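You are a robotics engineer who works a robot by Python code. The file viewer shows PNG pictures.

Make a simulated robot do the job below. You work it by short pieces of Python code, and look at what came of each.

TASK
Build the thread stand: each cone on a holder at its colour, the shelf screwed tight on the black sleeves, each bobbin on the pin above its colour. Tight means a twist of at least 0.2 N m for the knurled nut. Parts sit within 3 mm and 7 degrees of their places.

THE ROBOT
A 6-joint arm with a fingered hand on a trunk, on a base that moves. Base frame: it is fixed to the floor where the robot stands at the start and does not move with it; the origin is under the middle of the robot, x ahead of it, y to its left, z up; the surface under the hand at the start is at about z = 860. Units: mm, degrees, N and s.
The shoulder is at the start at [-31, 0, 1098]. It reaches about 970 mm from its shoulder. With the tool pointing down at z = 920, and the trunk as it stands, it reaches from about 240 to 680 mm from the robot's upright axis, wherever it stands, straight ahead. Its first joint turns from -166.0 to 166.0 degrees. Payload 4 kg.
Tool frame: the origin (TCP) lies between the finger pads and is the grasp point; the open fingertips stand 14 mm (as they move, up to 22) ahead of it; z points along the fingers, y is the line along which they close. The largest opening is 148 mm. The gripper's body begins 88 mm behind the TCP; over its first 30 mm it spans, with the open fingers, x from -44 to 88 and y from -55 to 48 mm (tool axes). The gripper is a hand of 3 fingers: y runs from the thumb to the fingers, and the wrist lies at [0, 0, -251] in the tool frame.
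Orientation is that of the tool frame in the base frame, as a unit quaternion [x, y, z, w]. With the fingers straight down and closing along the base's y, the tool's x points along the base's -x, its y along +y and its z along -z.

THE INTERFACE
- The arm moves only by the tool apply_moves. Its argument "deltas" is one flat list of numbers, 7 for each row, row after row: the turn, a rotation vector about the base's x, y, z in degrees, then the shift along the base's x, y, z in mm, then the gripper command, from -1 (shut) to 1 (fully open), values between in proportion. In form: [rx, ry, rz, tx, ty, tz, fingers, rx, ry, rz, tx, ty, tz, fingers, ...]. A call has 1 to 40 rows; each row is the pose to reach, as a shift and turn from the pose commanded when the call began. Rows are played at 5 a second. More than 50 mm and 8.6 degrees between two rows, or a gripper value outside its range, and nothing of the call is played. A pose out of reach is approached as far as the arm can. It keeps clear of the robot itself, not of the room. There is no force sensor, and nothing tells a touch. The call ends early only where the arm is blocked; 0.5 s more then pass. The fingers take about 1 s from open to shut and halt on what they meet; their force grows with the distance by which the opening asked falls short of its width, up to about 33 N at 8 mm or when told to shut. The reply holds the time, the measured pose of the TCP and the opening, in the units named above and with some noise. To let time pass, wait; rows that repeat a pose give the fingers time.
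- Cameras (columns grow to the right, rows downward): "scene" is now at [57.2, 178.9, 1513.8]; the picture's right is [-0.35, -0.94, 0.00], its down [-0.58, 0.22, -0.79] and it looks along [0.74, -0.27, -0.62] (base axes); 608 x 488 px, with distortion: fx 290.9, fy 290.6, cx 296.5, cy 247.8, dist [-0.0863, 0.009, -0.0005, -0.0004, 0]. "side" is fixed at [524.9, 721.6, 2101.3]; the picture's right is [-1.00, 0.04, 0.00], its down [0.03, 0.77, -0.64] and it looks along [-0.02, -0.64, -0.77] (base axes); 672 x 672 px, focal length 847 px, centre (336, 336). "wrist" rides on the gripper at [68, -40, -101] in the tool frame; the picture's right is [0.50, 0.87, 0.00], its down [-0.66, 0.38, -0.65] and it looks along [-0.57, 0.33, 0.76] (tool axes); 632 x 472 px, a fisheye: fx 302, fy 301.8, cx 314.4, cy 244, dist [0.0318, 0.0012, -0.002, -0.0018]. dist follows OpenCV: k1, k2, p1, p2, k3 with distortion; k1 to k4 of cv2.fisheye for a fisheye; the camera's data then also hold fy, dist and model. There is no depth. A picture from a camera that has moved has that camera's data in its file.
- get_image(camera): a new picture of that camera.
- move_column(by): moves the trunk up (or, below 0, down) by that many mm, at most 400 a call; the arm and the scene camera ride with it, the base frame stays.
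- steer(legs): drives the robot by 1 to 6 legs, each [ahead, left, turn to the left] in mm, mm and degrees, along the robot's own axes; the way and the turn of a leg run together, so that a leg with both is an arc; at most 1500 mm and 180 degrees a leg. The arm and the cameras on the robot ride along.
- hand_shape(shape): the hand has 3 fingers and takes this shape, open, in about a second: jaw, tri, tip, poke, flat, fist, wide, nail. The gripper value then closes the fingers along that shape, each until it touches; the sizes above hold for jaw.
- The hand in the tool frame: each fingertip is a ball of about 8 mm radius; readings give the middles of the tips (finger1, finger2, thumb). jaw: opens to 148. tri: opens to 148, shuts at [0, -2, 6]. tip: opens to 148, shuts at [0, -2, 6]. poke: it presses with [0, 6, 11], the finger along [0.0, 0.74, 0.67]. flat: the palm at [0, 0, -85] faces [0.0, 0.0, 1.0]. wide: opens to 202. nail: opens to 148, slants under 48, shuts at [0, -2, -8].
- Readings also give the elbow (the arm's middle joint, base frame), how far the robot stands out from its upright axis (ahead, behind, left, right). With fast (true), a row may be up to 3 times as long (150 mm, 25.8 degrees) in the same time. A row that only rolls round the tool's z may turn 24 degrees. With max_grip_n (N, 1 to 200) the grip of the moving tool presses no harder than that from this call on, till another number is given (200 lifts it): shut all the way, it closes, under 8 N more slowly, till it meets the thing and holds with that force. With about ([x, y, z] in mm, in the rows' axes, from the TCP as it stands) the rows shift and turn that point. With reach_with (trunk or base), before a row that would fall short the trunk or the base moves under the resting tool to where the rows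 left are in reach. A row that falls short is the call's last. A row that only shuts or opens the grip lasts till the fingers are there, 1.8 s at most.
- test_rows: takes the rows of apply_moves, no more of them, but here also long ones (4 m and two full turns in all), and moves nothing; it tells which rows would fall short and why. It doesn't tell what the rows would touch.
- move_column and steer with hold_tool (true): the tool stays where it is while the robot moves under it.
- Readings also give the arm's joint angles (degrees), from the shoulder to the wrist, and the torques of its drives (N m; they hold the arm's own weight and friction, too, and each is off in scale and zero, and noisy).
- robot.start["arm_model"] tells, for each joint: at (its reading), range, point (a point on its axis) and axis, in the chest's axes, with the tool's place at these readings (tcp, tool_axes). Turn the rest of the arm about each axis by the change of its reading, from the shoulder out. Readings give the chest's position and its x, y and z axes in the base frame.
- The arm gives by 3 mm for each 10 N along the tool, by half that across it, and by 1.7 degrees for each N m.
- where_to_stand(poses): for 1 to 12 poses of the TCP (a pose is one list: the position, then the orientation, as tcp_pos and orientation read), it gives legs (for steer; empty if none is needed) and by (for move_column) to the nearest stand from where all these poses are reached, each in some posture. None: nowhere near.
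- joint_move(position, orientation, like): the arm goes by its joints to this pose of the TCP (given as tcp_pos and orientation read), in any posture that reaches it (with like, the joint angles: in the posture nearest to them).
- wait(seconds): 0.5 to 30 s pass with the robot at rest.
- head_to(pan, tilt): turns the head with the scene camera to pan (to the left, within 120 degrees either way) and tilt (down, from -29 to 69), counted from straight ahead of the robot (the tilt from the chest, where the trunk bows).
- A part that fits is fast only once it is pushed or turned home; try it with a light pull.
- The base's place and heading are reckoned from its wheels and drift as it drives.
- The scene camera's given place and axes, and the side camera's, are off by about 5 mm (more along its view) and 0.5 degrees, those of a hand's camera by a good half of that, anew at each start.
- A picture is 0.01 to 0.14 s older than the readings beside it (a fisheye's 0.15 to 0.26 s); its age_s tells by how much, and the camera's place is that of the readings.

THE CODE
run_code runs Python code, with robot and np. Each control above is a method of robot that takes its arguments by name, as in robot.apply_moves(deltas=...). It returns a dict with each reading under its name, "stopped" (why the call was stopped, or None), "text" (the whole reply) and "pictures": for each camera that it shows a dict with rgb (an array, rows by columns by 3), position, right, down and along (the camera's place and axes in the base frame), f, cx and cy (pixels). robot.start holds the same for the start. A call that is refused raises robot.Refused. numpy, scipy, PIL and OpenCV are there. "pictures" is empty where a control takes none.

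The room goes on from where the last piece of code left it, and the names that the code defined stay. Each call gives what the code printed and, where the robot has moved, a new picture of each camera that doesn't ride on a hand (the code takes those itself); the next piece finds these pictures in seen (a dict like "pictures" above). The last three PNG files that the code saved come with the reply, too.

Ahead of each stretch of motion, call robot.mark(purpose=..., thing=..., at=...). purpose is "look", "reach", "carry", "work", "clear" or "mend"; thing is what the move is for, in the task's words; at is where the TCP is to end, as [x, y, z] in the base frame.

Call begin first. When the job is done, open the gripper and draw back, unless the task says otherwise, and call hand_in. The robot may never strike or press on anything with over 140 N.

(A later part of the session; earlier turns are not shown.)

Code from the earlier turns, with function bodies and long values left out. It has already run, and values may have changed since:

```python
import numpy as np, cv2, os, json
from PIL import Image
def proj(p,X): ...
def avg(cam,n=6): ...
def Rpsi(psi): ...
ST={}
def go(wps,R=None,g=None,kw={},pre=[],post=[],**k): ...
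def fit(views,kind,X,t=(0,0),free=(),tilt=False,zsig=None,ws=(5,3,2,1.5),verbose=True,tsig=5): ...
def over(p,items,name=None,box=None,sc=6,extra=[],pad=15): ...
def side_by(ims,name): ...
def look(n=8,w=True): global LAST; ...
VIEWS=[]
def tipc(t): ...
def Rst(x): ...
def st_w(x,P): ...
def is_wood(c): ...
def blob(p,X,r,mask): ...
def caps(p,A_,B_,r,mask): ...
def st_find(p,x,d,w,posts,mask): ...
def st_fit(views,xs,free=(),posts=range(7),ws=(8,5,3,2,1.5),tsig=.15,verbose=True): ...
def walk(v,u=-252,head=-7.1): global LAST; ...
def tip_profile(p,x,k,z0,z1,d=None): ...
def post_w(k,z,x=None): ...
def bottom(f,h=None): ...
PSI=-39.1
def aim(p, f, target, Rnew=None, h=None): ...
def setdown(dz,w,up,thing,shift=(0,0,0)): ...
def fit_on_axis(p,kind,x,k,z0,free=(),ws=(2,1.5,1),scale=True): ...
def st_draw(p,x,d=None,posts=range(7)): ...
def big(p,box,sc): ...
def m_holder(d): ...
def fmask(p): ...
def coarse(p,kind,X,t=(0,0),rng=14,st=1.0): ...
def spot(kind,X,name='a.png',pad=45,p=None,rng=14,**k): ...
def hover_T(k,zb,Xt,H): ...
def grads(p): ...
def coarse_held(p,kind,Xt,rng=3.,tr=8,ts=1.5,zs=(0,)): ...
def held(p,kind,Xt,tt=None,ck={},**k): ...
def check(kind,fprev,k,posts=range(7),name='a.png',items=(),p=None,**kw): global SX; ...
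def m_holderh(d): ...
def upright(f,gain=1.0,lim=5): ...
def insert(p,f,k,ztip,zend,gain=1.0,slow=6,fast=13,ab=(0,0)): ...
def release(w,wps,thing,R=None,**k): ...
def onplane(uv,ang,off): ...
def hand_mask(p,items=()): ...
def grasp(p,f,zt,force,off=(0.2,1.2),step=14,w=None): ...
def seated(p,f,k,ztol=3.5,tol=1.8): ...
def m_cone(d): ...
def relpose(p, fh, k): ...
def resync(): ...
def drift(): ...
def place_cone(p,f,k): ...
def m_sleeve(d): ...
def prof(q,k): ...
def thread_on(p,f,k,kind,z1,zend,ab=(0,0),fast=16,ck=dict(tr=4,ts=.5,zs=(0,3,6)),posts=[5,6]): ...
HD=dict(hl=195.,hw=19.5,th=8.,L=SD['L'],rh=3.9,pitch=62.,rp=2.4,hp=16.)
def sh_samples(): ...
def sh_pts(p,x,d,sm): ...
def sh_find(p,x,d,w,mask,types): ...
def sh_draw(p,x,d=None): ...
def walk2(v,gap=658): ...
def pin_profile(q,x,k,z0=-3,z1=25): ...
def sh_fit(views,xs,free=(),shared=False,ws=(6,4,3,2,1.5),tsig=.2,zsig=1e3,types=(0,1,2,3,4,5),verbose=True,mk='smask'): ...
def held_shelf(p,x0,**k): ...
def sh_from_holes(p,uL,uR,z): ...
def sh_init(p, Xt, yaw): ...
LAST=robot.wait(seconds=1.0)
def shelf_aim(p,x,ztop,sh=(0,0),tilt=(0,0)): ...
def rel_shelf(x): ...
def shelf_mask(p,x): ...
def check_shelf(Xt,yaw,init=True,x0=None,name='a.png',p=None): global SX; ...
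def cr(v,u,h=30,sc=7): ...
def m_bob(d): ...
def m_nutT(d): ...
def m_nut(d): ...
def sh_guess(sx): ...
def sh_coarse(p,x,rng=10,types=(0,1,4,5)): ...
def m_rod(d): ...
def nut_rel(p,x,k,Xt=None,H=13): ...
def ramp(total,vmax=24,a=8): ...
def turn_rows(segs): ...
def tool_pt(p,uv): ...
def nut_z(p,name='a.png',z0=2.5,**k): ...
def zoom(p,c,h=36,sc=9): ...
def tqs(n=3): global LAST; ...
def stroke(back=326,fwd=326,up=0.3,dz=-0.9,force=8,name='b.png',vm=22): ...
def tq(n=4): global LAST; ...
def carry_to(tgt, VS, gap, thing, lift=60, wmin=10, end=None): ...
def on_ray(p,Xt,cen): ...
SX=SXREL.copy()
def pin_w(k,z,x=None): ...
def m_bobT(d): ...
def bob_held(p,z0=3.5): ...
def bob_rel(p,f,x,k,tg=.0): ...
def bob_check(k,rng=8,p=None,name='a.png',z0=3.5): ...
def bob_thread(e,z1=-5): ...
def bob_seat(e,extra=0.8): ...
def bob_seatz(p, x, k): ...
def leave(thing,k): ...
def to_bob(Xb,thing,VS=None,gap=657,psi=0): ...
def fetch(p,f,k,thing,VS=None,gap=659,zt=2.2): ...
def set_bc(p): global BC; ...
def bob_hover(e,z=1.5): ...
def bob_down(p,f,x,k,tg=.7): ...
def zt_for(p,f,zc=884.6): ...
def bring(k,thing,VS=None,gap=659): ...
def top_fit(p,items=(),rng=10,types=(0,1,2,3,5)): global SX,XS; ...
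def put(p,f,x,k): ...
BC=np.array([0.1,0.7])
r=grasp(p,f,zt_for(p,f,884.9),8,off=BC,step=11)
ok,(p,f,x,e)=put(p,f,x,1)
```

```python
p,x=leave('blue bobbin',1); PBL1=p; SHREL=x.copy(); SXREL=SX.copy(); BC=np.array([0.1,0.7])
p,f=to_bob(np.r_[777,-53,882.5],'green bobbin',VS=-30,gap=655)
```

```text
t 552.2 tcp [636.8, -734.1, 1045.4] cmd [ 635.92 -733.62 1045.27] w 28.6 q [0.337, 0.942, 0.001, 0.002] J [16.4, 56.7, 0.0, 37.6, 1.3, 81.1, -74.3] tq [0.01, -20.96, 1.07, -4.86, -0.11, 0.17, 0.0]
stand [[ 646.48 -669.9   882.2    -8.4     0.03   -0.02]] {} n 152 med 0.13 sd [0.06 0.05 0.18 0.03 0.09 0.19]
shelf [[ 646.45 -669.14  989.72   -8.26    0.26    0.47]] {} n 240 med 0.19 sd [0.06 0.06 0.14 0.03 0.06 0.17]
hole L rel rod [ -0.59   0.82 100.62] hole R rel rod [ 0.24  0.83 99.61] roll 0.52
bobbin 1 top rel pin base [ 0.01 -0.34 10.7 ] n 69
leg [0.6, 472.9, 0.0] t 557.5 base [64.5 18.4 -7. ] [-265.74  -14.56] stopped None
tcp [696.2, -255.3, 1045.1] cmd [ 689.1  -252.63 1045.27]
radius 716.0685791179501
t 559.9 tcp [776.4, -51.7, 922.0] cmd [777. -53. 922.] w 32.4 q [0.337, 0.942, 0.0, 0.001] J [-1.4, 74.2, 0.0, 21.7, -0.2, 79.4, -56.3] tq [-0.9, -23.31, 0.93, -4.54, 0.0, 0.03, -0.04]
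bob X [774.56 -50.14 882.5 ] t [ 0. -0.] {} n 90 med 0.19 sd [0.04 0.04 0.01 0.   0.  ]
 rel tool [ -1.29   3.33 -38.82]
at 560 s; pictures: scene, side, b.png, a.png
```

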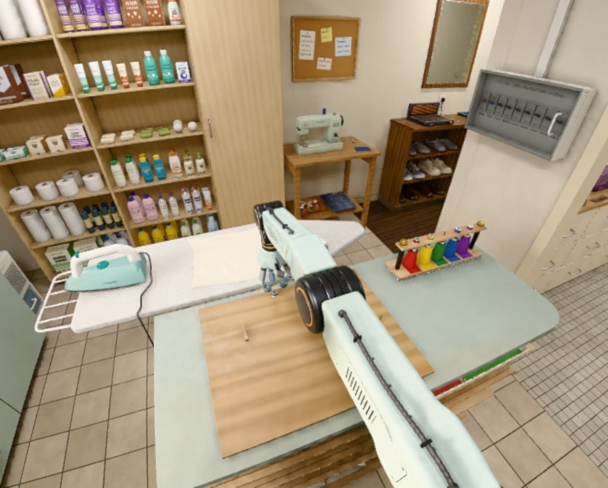

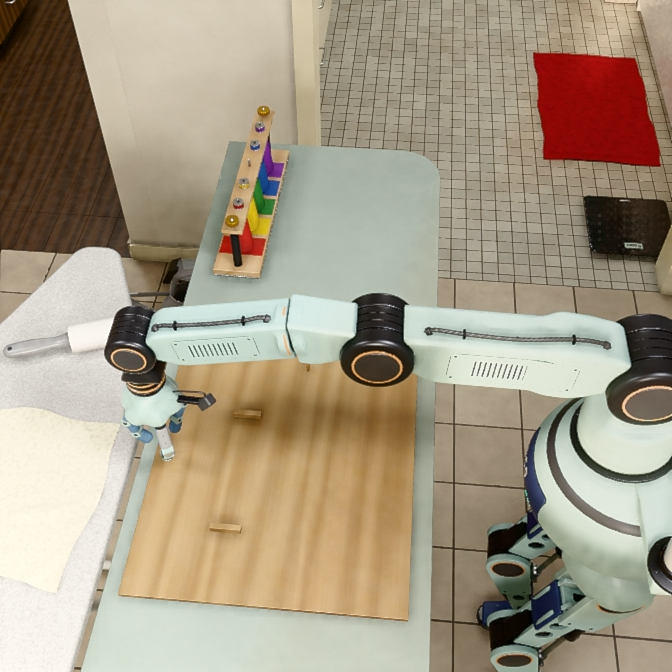

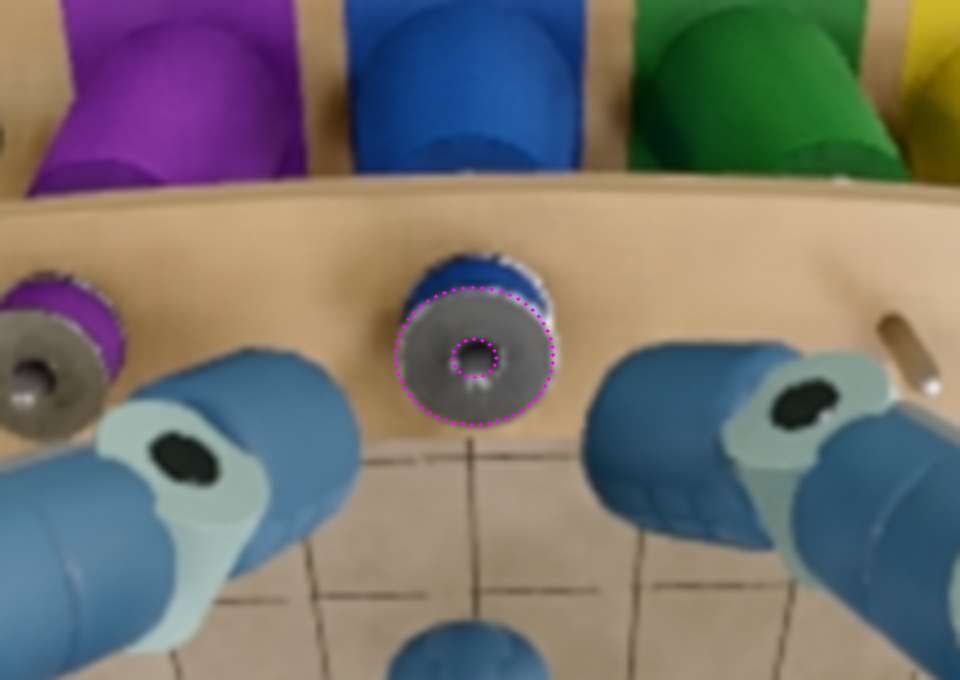

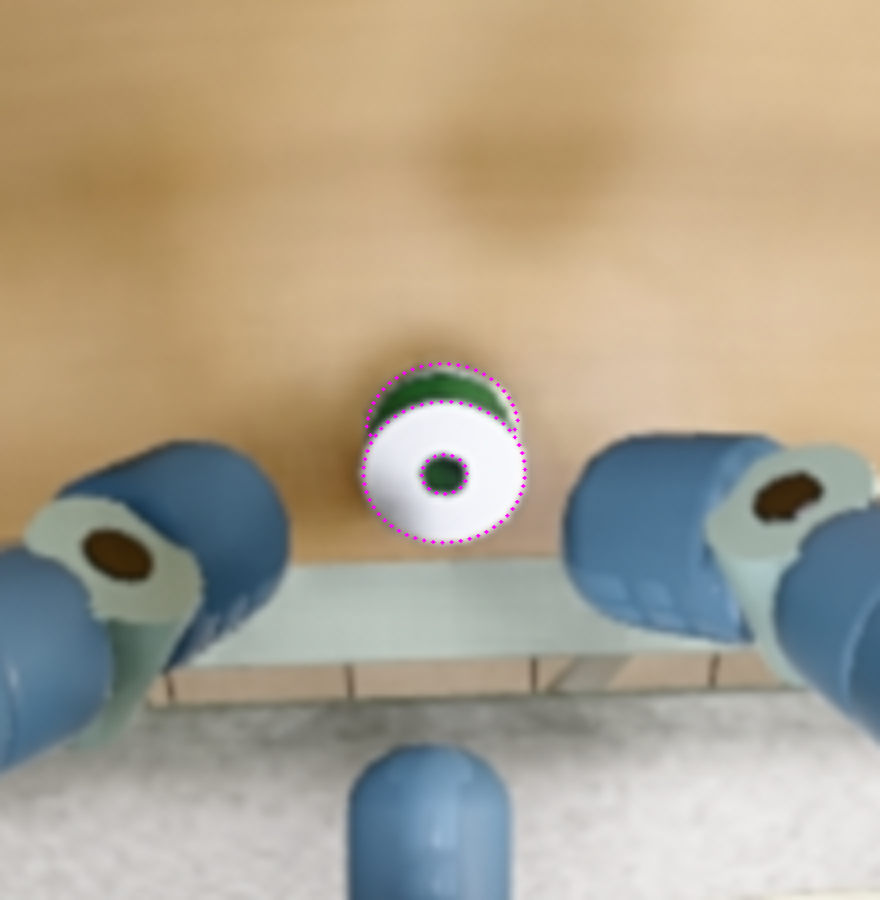

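```python
zt=zt_for(p,f,884.9); d=f['X']-p['Rt'].apply([BC[0],BC[1],zt])-p['T']
t=robot.test_rows(deltas=[0,0,0,float(d[0]),float(d[1]),float(d[2]),0,0,0,0,float(d[0]),float(d[1]),float(d[2]+70),0]); print(d,t['text'])
if 'every row' in t['text']:
    r=grasp(p,f,zt,8,off=BC,step=11)
    if 14.5<tipc(r['fingertips'])[1]<18:
        p,f,x,e=bring(2,'green bobbin',VS=-435,gap=659)
```

```text
[ -1.66   2.73 -37.1 ] every row is in reach
fingertips at the last pose, as now bent (base frame): [[766.0, -27.0, 949.0], [800.0, -54.0, 949.0], [759.0, -70.0, 949.0]]
t 563.1 tcp [775.9, -50.5, 884.8] cmd [775.34 -50.27 884.9 ] w 16.6 q [0.337, 0.942, 0.001, 0.001] J [-1.6, 76.2, 0.0, 23.8, -0.2, 75.2, -56.0] tq [-0.71, -22.8, 0.94, -4.72, -0.09, 0.1, 0.02]
 tips [[13.3, 7.8, 6.2], [-13.4, 9.6, 5.6], [0.3, -15.2, 5.7]] (array([-0.6 ,  0.48]), np.float64(15.710796643429992), np.float64(5.833333333333333))
radius 687.2515515818701
t 566.2 tcp [693.8, -257.2, 1047.2] cmd [ 694.14 -256.83 1046.72] w 16.4 q [0.337, 0.942, 0.001, 0.001] J [16.7, 56.2, 0.0, 38.3, 1.4, 80.9, -74.6] tq [0.38, -21.99, 0.88, -4.75, -0.12, 0.04, -0.03]
leg [3.3, -415.1, -0.1] t 570.1 base [  17.8 -397.9   -6.6] [-260.63 -433.44] stopped None
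tcp [650.5, -666.9, 1046.9] cmd [ 649.35 -668.93 1046.72]
BC [-1.57  1.38]
bobbin top in tool [-1.18  2.03  3.46] refit [-1.01  1.95  3.45] tilt [-1.15 -1.36] tips (array([-0.57,  0.96]), np.float64(15.467859385720772), np.float64(6.033333333333334))
stand [[ 646.4  -671.24  883.23   -8.18    0.06   -0.03]] {} n 150 med 0.09 sd [0.05 0.06 0.16 0.03 0.09 0.19]
shelf [[ 646.27 -670.82  990.5    -8.07    0.2     0.42]] {} n 252 med 0.19 sd [0.05 0.05 0.11 0.02 0.05 0.16]
hole L rel rod [ -0.52   0.53 100.08] hole R rel rod [ 0.13  0.53 99.65] roll 0.47
bobbin bottom rel pin tip (a,b,z) [ 3.86  8.3  23.32]
at 571 s; pictures: scene, side, a.png
```

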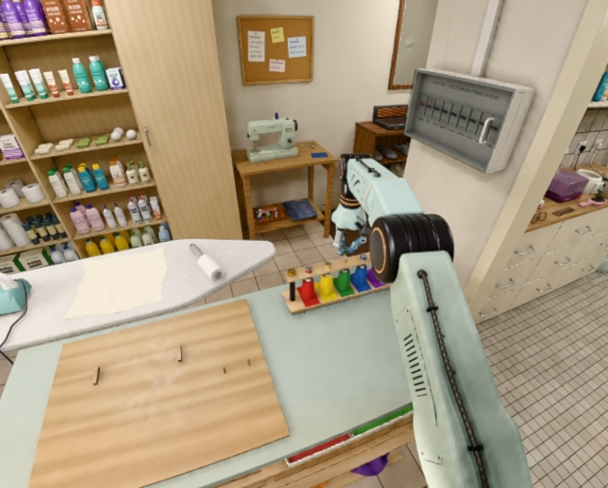

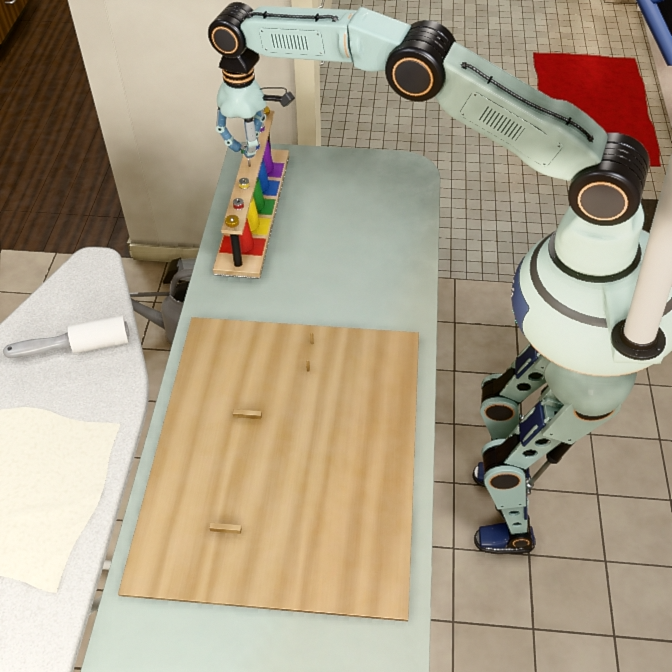

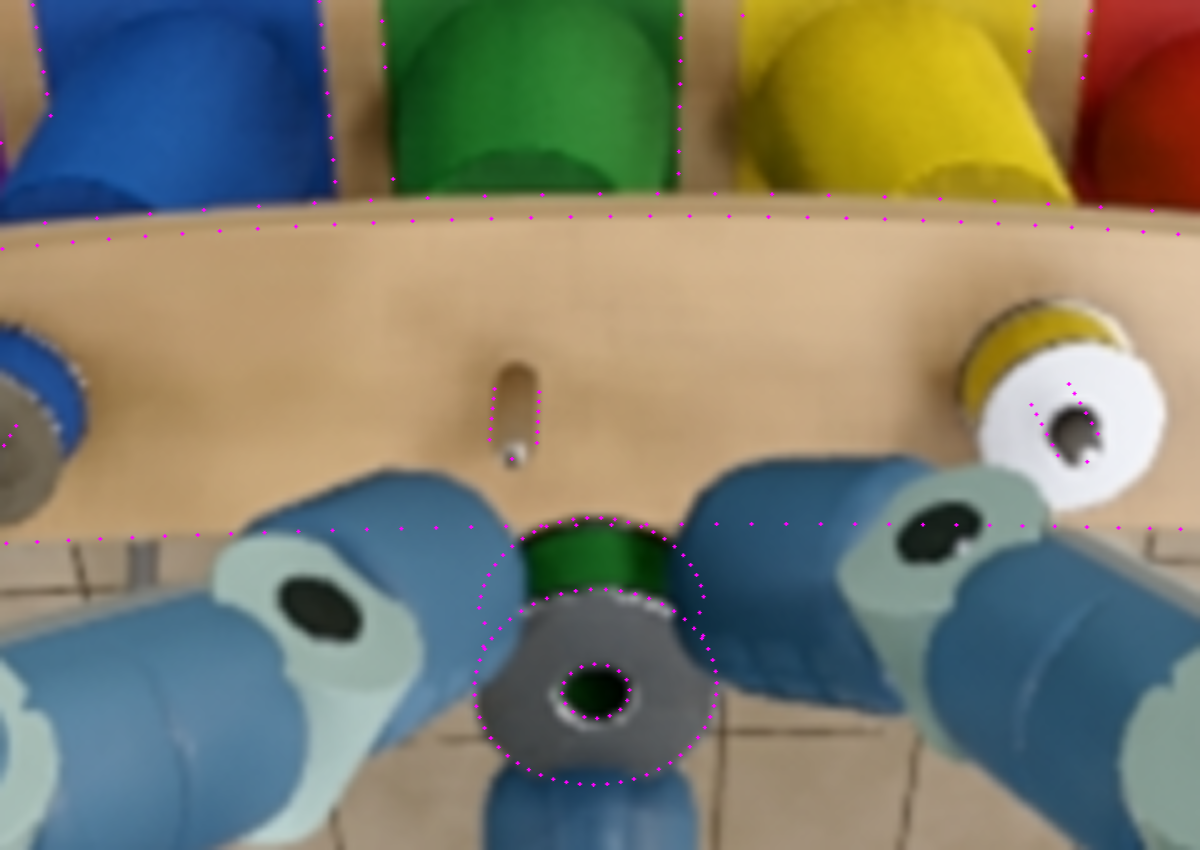

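```python
ok,(p,f,x,e)=put(p,f,x,2); print(ok,LAST['joint torques'])
```

```text
bobbin bottom rel pin tip (a,b,z) [ 4.08  8.16 23.32]
t 572.0 tcp [645.5, -673.7, 1024.6] cmd [ 645.31 -674.37 1025.07] w 15.7 q [0.334, 0.942, 0.001, 0.002] J [17.4, 56.3, 0.0, 41.9, 1.4, 77.3, -75.4] tq [0.3, -21.5, 0.91, -4.87, -0.05, 0.08, -0.01]
bobbin top in tool [-1.2   2.    3.42] refit [-1.06  1.98  3.42] tilt [-1.87 -3.23] tips (array([-0.57,  0.96]), np.float64(15.467859385720772), np.float64(6.033333333333334))
stand [[ 647.61 -671.59  882.59   -8.19   -0.11    0.01]] {} n 156 med 0.11 sd [0.05 0.05 0.15 0.03 0.08 0.19]
shelf [[ 647.41 -670.59  990.12   -8.15   -0.15    0.32]] {} n 221 med 0.19 sd [0.06 0.12 0.12 0.03 0.05 0.16]
hole L rel rod [-0.49  0.74 99.87] hole R rel rod [ -0.25   0.74 100.38] roll 0.3
bobbin bottom rel pin tip (a,b,z) [-0.08 -1.26  1.14]
bobbin bottom rel pin tip (a,b,z) [ 0.43 -1.46  1.15]
t 573.7 tcp [645.9, -672.0, 1018.7] cmd [ 645.12 -673.01 1018.41] w 15.8 q [0.334, 0.942, 0.001, 0.002] J [17.3, 56.5, 0.0, 42.4, 1.4, 76.5, -75.2] tq [-0.13, -21.5, 0.94, -4.02, -0.08, 0.21, 0.01]
load N -0.1
t 574.9 tcp [644.7, -671.5, 1005.7] cmd [ 645.12 -673.01 1004.51] w 16.3 q [0.334, 0.942, 0.0, 0.003] J [17.3, 56.7, 0.0, 44.2, 1.4, 74.4, -75.3] tq [-0.52, -20.5, 0.95, -3.42, 0.08, 0.69, -0.02]
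load N 1.4
bobbin top in tool [-1.1   2.17  2.16] refit [-1.35  2.28  2.16] tilt [-4.62 -3.04] tips (array([-0.1 ,  1.72]), np.float64(15.823013883280288), np.float64(5.5))
stand [[ 648.03 -670.88  884.07   -8.27   -0.07    0.03]] {} n 161 med 0.12 sd [0.05 0.05 0.14 0.03 0.07 0.19]
shelf [[ 648.06 -670.03  991.38   -8.19   -0.03    0.22]] {} n 226 med 0.2 sd [0.06 0.19 0.09 0.03 0.05 0.13]
hole L rel rod [-0.39  0.71 99.94] hole R rel rod [ 0.08  0.71 99.88] roll 0.19
bobbin bottom rel pin tip (a,b,z) [ -0.21   0.09 -17.3 ]
True [-0.79, -20.65, 0.83, -3.75, 0.07, 0.76, -0.02]
at 575 s; pictures: scene, side, b.png, a.png
```

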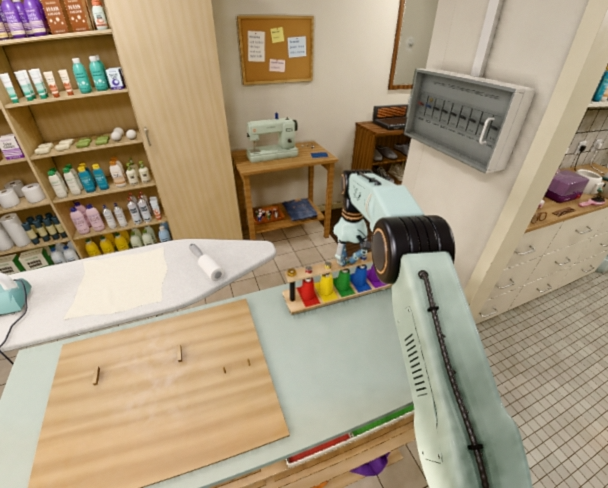

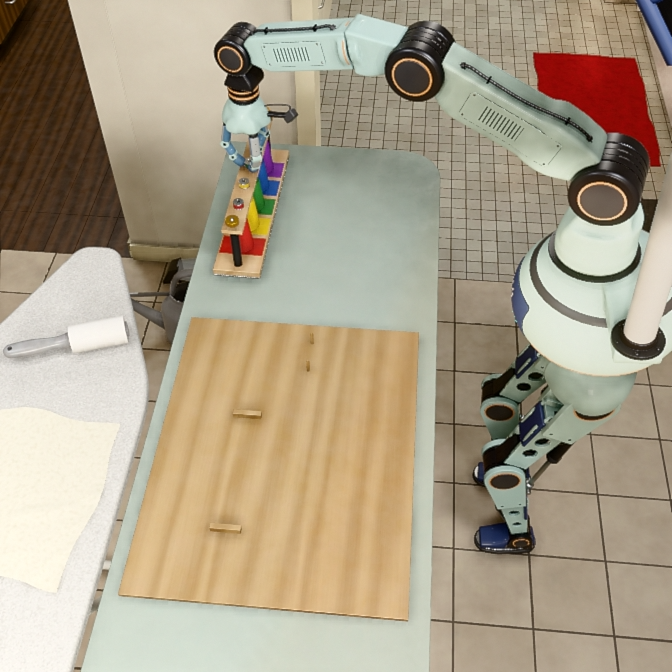

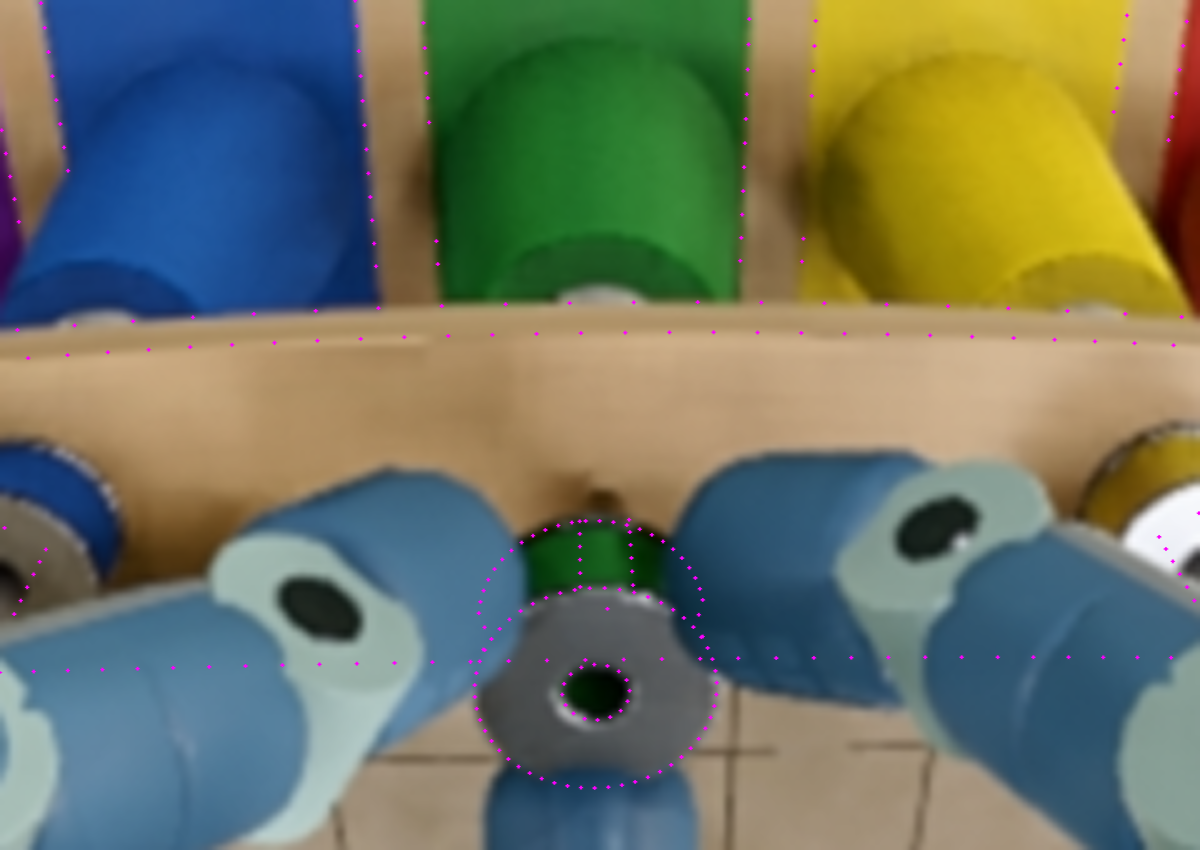

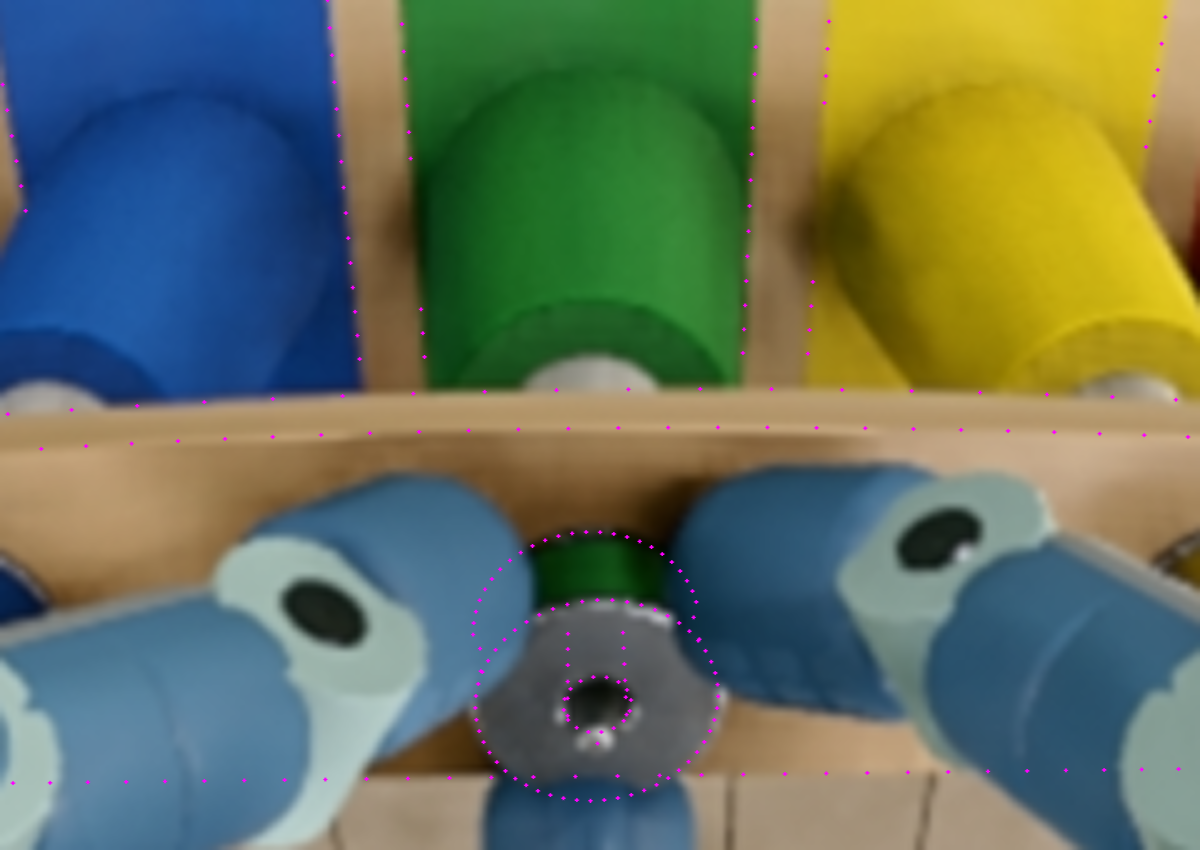

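```python
p,x=leave('green bobbin',2); PG1=p; SHREL=x.copy(); SXREL=SX.copy()
P0=ST['p'].copy(); T=P0+Rst(SX)@np.array([-170,0,0])+[0,0,10]
robot.mark(purpose='clear',thing='thread stand',at=[float(a) for a in T])
r=go([P0+Rst(SX)@np.array([-40,0,0])+[0,0,14],T],Rpsi(PSI),g=1.0,gat=.35,step=40,acc=10,rad=30)
p=look(12); PF=p
Image.fromarray(big(p,(0,0,632,472),2)).save('a.png')
```

```text
t 577.6 tcp [643.3, -670.4, 1046.0] cmd [ 645.12 -673.01 1046.51] w 30.2 q [0.334, 0.942, 0.0, 0.003] J [17.3, 55.4, 0.0, 40.0, 1.4, 80.1, -75.1] tq [0.19, -21.05, 0.86, -5.02, -0.08, 0.18, 0.01]
stand [[ 647.77 -672.02  883.5    -8.13   -0.05    0.  ]] {} n 150 med 0.09 sd [0.05 0.06 0.17 0.03 0.09 0.19]
shelf [[ 647.79 -670.87  990.77   -8.07   -0.05    0.38]] {} n 234 med 0.21 sd [0.06 0.06 0.12 0.02 0.05 0.17]
hole L rel rod [-0.37  1.05 99.69] hole R rel rod [  0.01   1.05 100.04] roll 0.37
bobbin 2 top rel pin base [-0.   -0.6  11.18] n 69
t 580.3 tcp [475.4, -646.1, 1056.8] cmd [ 476.82 -648.98 1056.5 ] w 146.9 q [0.333, 0.943, 0.001, 0.001] J [22.5, 25.6, 0.0, 94.1, 2.2, 55.8, -81.4] tq [-0.03, -14.94, 0.91, -4.3, -0.16, 0.12, 0.03]
at 581 s; pictures: scene, side, b.png, a.png
```

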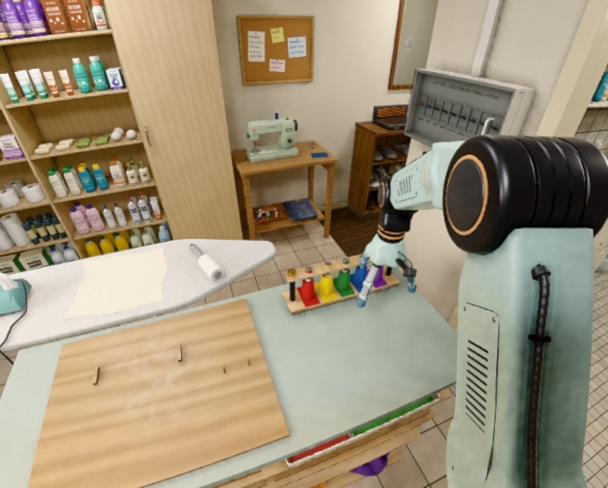

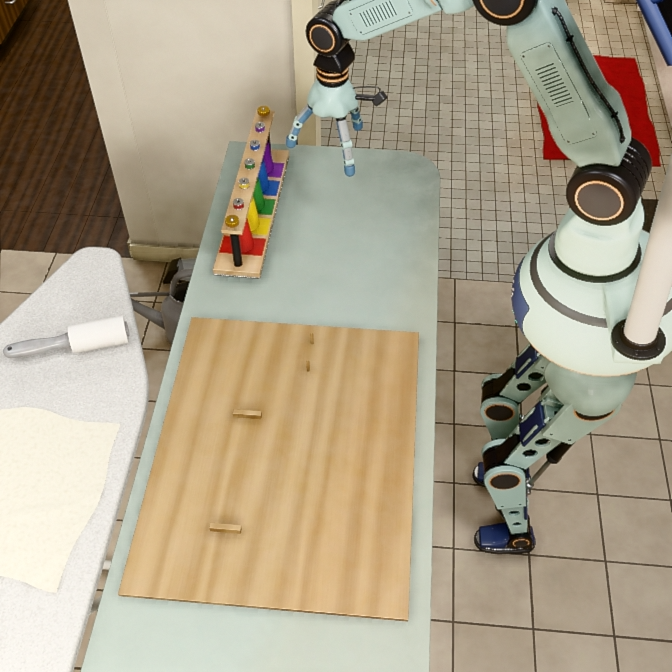

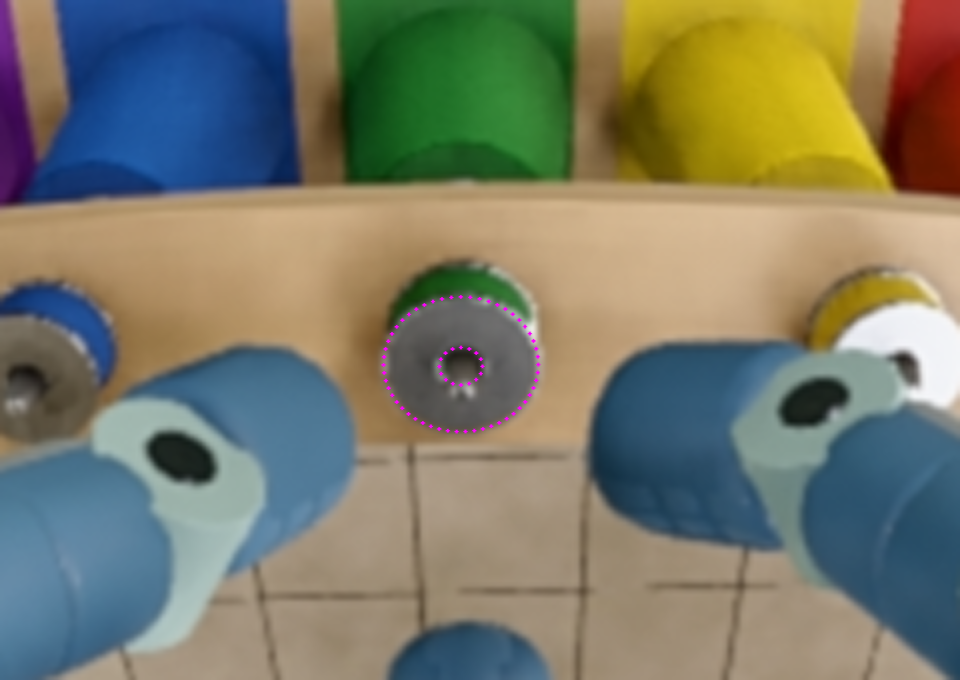

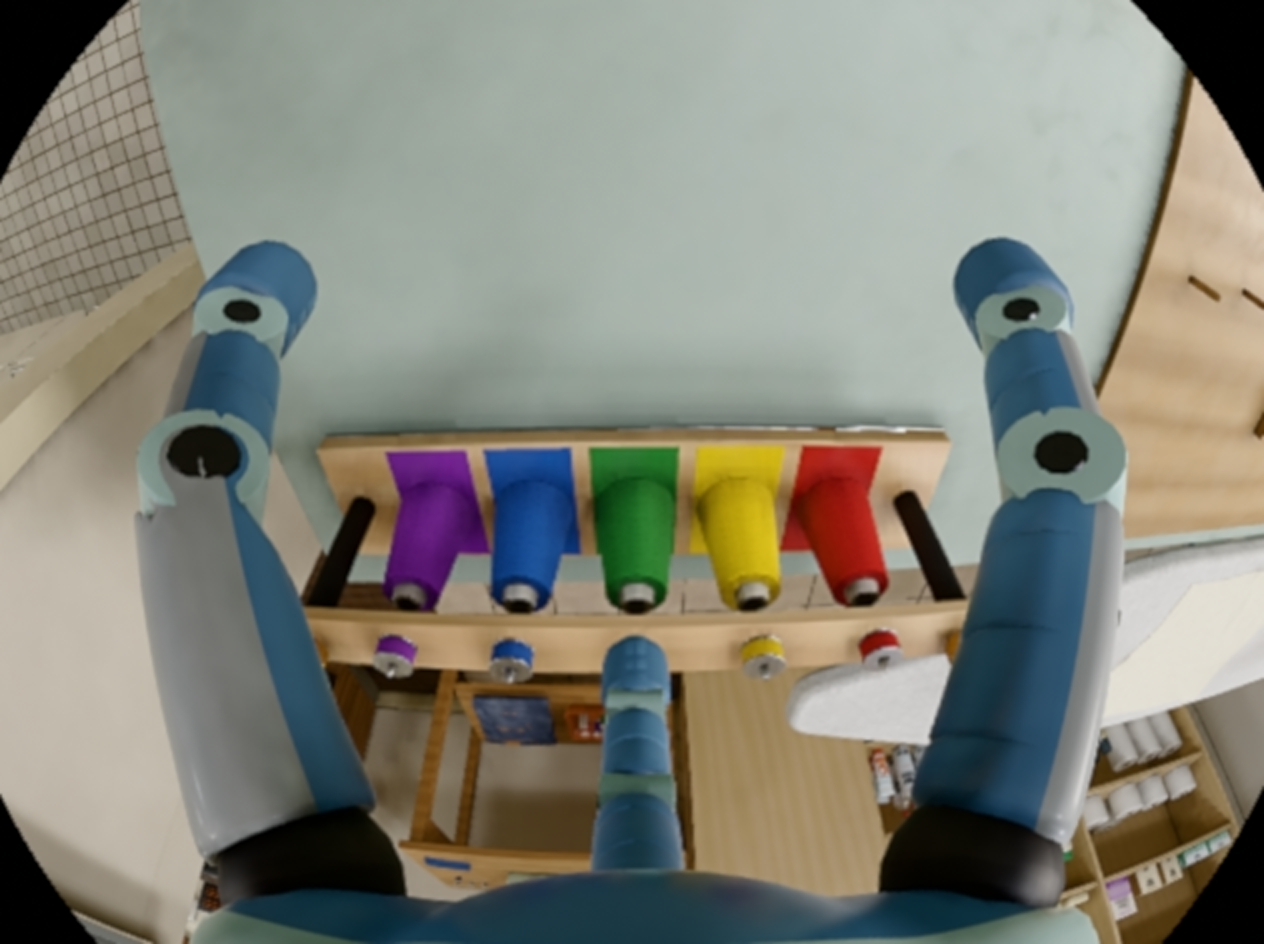

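```python
p=PF; x,E=top_fit(p,[],rng=2); p['mask']=hand_mask(p); R=Rst(SX); items=[]
for k,nm in enumerate(['purple','blue','green','yellow','red']):
    f=fit([p],'cone',post_w(k,78),tilt=True,zsig=3,ws=(2,1.5),verbose=False); items.append(f)
    print(nm,'cone top rel spindle',(R.T@(f['X']-post_w(k,0))).round(1),'bottom',(R.T@(bottom(f)-post_w(k,0))).round(1),'tilt',np.round(f['t'],1))
over(p,items,'a.png',box=(140,200,500,360),sc=3)
Image.fromarray(big(p,(140,200,500,360),4)[::-1,::-1].copy()).save('b.png')
# nuts' tops above the shelf, from the views over the end pins
sx_keep=SX.copy()
cands=[v for v in VIEWS[-45:] if abs(v['T'][2]-1045)<6]
for k,sg in ((5,1),(6,-1)):
    v=min(cands,key=lambda v:abs(np.linalg.norm(v['T'][:2]-post_w(k,0)[:2])-54)+(0 if tipc(v['tips'])[1]<18 else 20))
    xx,_=top_fit(v,[],rng=10); v['mask']=hand_mask(v); X=st_w(xx,[0,sg*HD['L'],14])[0]
    f=fit([v],'nutv',coarse(v,'nutv',X,rng=2,st=.5),zsig=.05,ws=(2,1.5),verbose=False)
    c=np.array(v['position']); d=f['X']-c; s=((X-c)[:2]@d[:2])/(d[:2]@d[:2]); print('nut',k,'top rel shelf hole',(Rst(xx).T@(c+s*d-st_w(xx,[0,sg*HD['L'],0])[0])).round(1))
SX=sx_keep
sv=avg('side',8); sc_=avg('scene',8); side_by([big(sv,(195,95,305,290),5),big(sc_,(270,235,410,325),5)],'c.png')
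```

```text
stand [[ 648.25 -671.48  881.72   -8.07   -0.07   -0.04]] {} n 197 med 0.13 sd [0.17 0.07 0.18 0.08 0.1  0.17]
shelf [[ 648.56 -670.86  988.79   -8.25   -0.35   -0.5 ]] {} n 174 med 0.21 sd [0.29 0.15 0.21 0.22 0.16 0.16]
hole L rel rod [ 0.93  0.51 99.  ] hole R rel rod [ -0.17   0.52 100.33] roll -0.49
purple cone top rel spindle [ 4.1 -3.4 76.5] bottom [ 2.6 -2.8  0.2] tilt [0.5 1. ]
blue cone top rel spindle [ 4.7 -1.1 75.4] bottom [ 3.3 -1.5 -0.9] tilt [-0.2  1. ]
green cone top rel spindle [ 4.2  0.8 75.4] bottom [ 2.3 -0.4 -0.9] tilt [-0.7  1.5]
yellow cone top rel spindle [ 2.7  1.  77.6] bottom [1.2 0.6 1.3] tilt [-0.2  1.1]
red cone top rel spindle [ 5.4  4.1 75.5] bottom [ 3.4  2.6 -0.8] tilt [-0.9  1.7]
stand [[ 646.96 -668.73  883.7    -8.49   -0.06    0.03]] {} n 138 med 0.07 sd [0.06 0.07 0.21 0.04 0.09 0.19]
shelf [[ 646.93 -668.13  990.9    -8.44   -0.04    0.44]] {} n 221 med 0.16 sd [0.05 0.05 0.13 0.03 0.07 0.19]
hole L rel rod [-0.39  0.46 99.69] hole R rel rod [-0.05  0.46 99.91] roll 0.4
nut 5 top rel shelf hole [ 0.4 -0.6 15.4]
stand [[ 646.5  -672.    882.34   -8.45   -0.05    0.01]] {} n 134 med 0.12 sd [0.07 0.07 0.23 0.04 0.1  0.19]
shelf [[ 646.46 -671.37  989.89   -8.43    0.04    0.47]] {} n 233 med 0.16 sd [0.05 0.04 0.13 0.02 0.07 0.18]
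hole L rel rod [ -0.29   0.52 100.23] hole R rel rod [ -0.12   0.52 100.06] roll 0.46
nut 6 top rel shelf hole [ 0.2  0.3 15. ]
at 581 s; pictures: a.png, b.png, c.png
```

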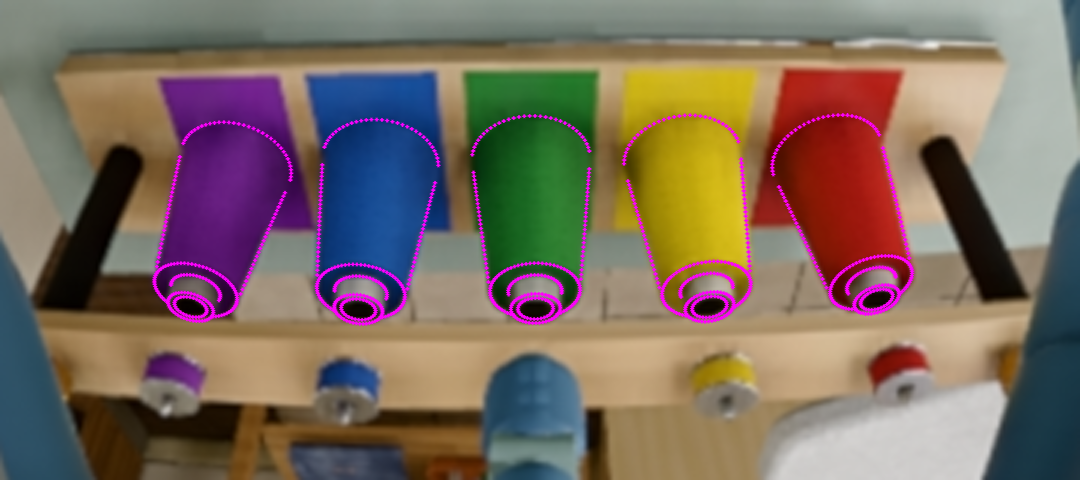

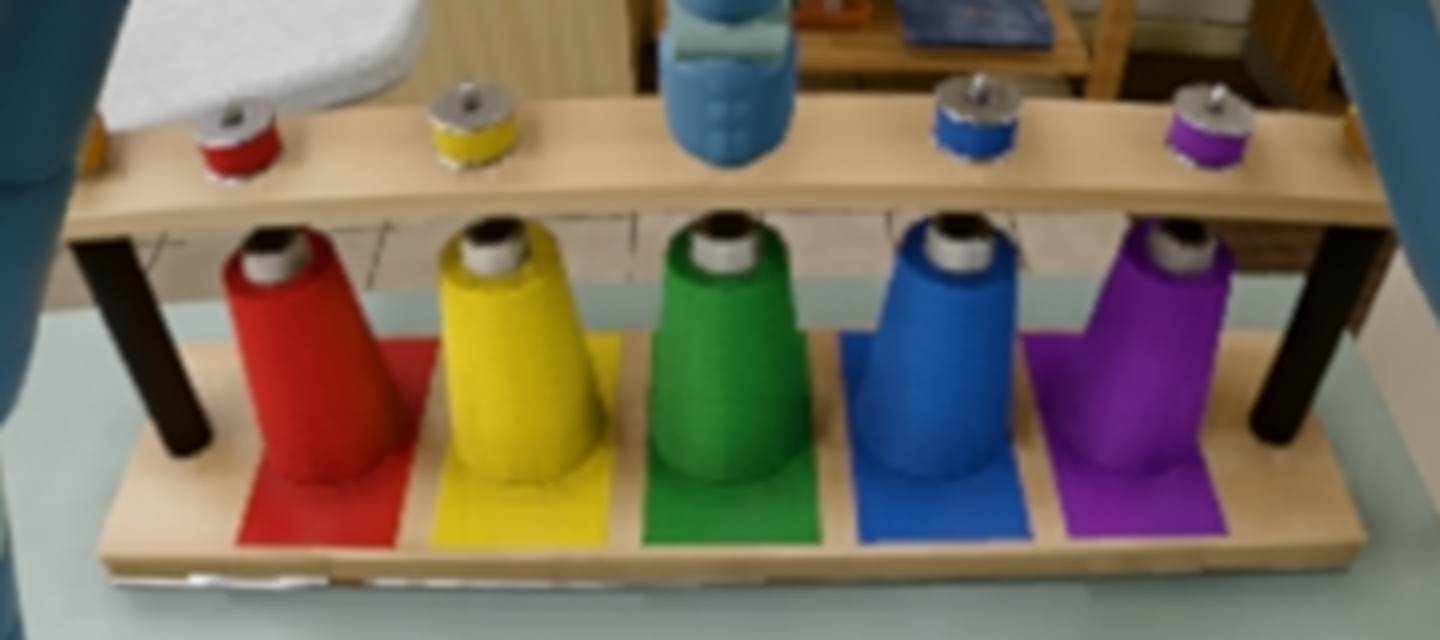

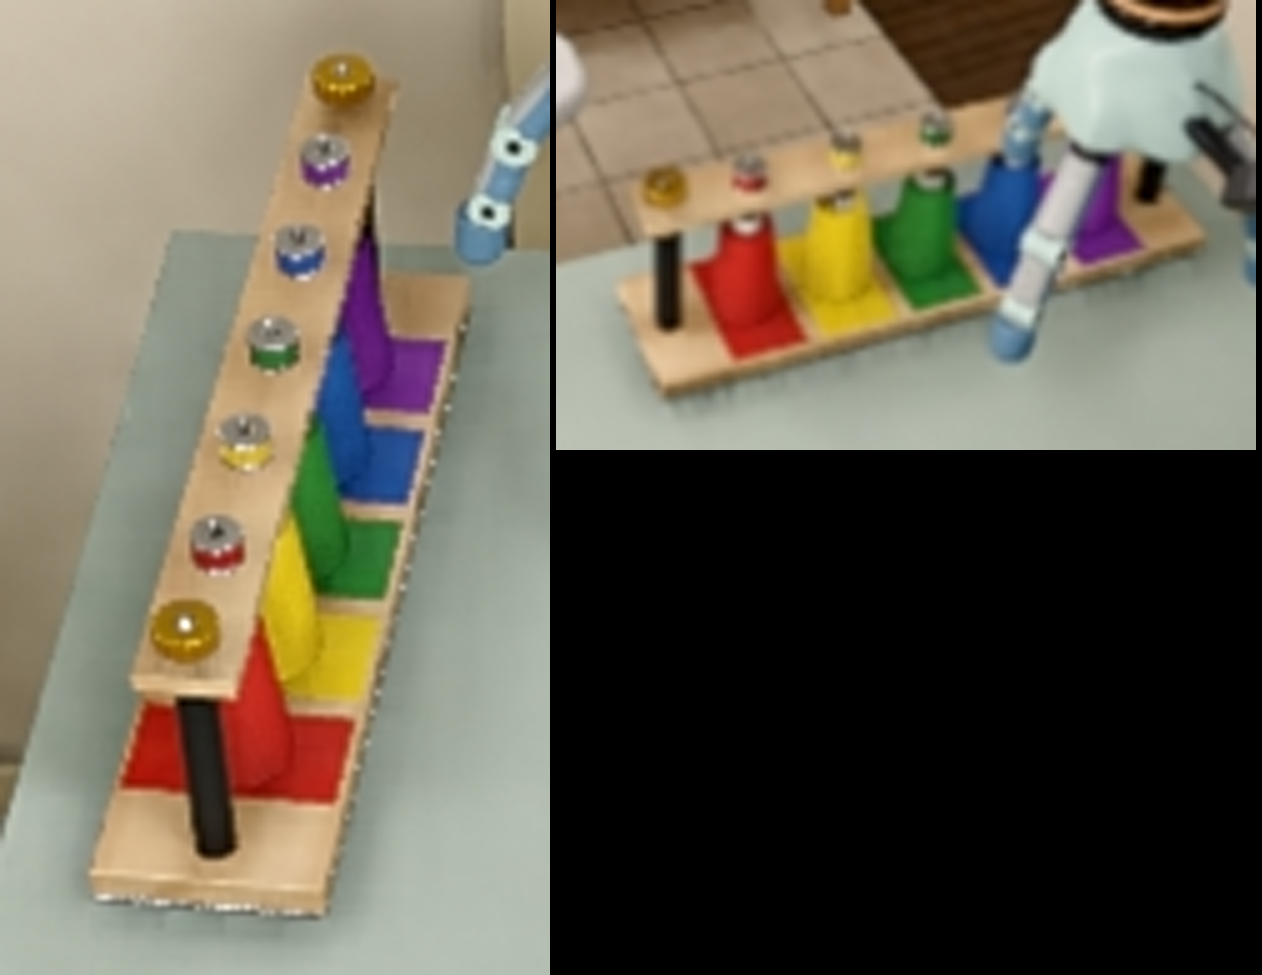

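```python
p=PF; c=np.array(p['position']); R=Rst(SX)
for k,f in enumerate(items):
    out=[]
    for P in (f['X'],bottom(f)):
        o=R.T@(c-post_w(k,0)); d=R.T@(P-c); out.append((o-d*o[0]/d[0]).round(1))
    print(k,'top',out[0],'bottom',out[1])
L=[]
for kk in (5,6):
  X=post_w(kk,112)
  for i,v in enumerate(VIEWS):
    if i<len(VIEWS)-38: continue
    u=proj(v,X[None])[0]; d=X-np.array(v['position']); el=np.degrees(np.arcsin(-d[2]/np.linalg.norm(d)))
    if 15<u[0]<617 and 15<u[1]<457 and el<28 and not hand_mask(v)[int(u[1]),int(u[0])]: L.append((round(float(np.linalg.norm(d))),round(float(el)),kk,i,u.round()))
L.sort(key=lambda a:a[0]); print(L)
if L: side_by([cr(VIEWS[i],u,22,7)[::-1,::-1].copy() for _,_2,_3,i,u in L[:4]],'a.png')
```

```text
0 top [ 0.  -1.3 79.7] bottom [ 0.  -1.5  3. ]
1 top [ 0.  0. 79.] bottom [ 0.  -0.7  2.7]
2 top [ 0.   0.8 78.7] bottom [ 0.  -0.3  1.6]
3 top [ 0.   0.3 79.7] bottom [0.  0.3 2.6]
4 top [ 0.   1.4 79.7] bottom [0.  1.  2.9]
[]
at 581 s; pictures: none, as the robot has not moved
```

Request:
hand_in()

```text
Handed in.
```

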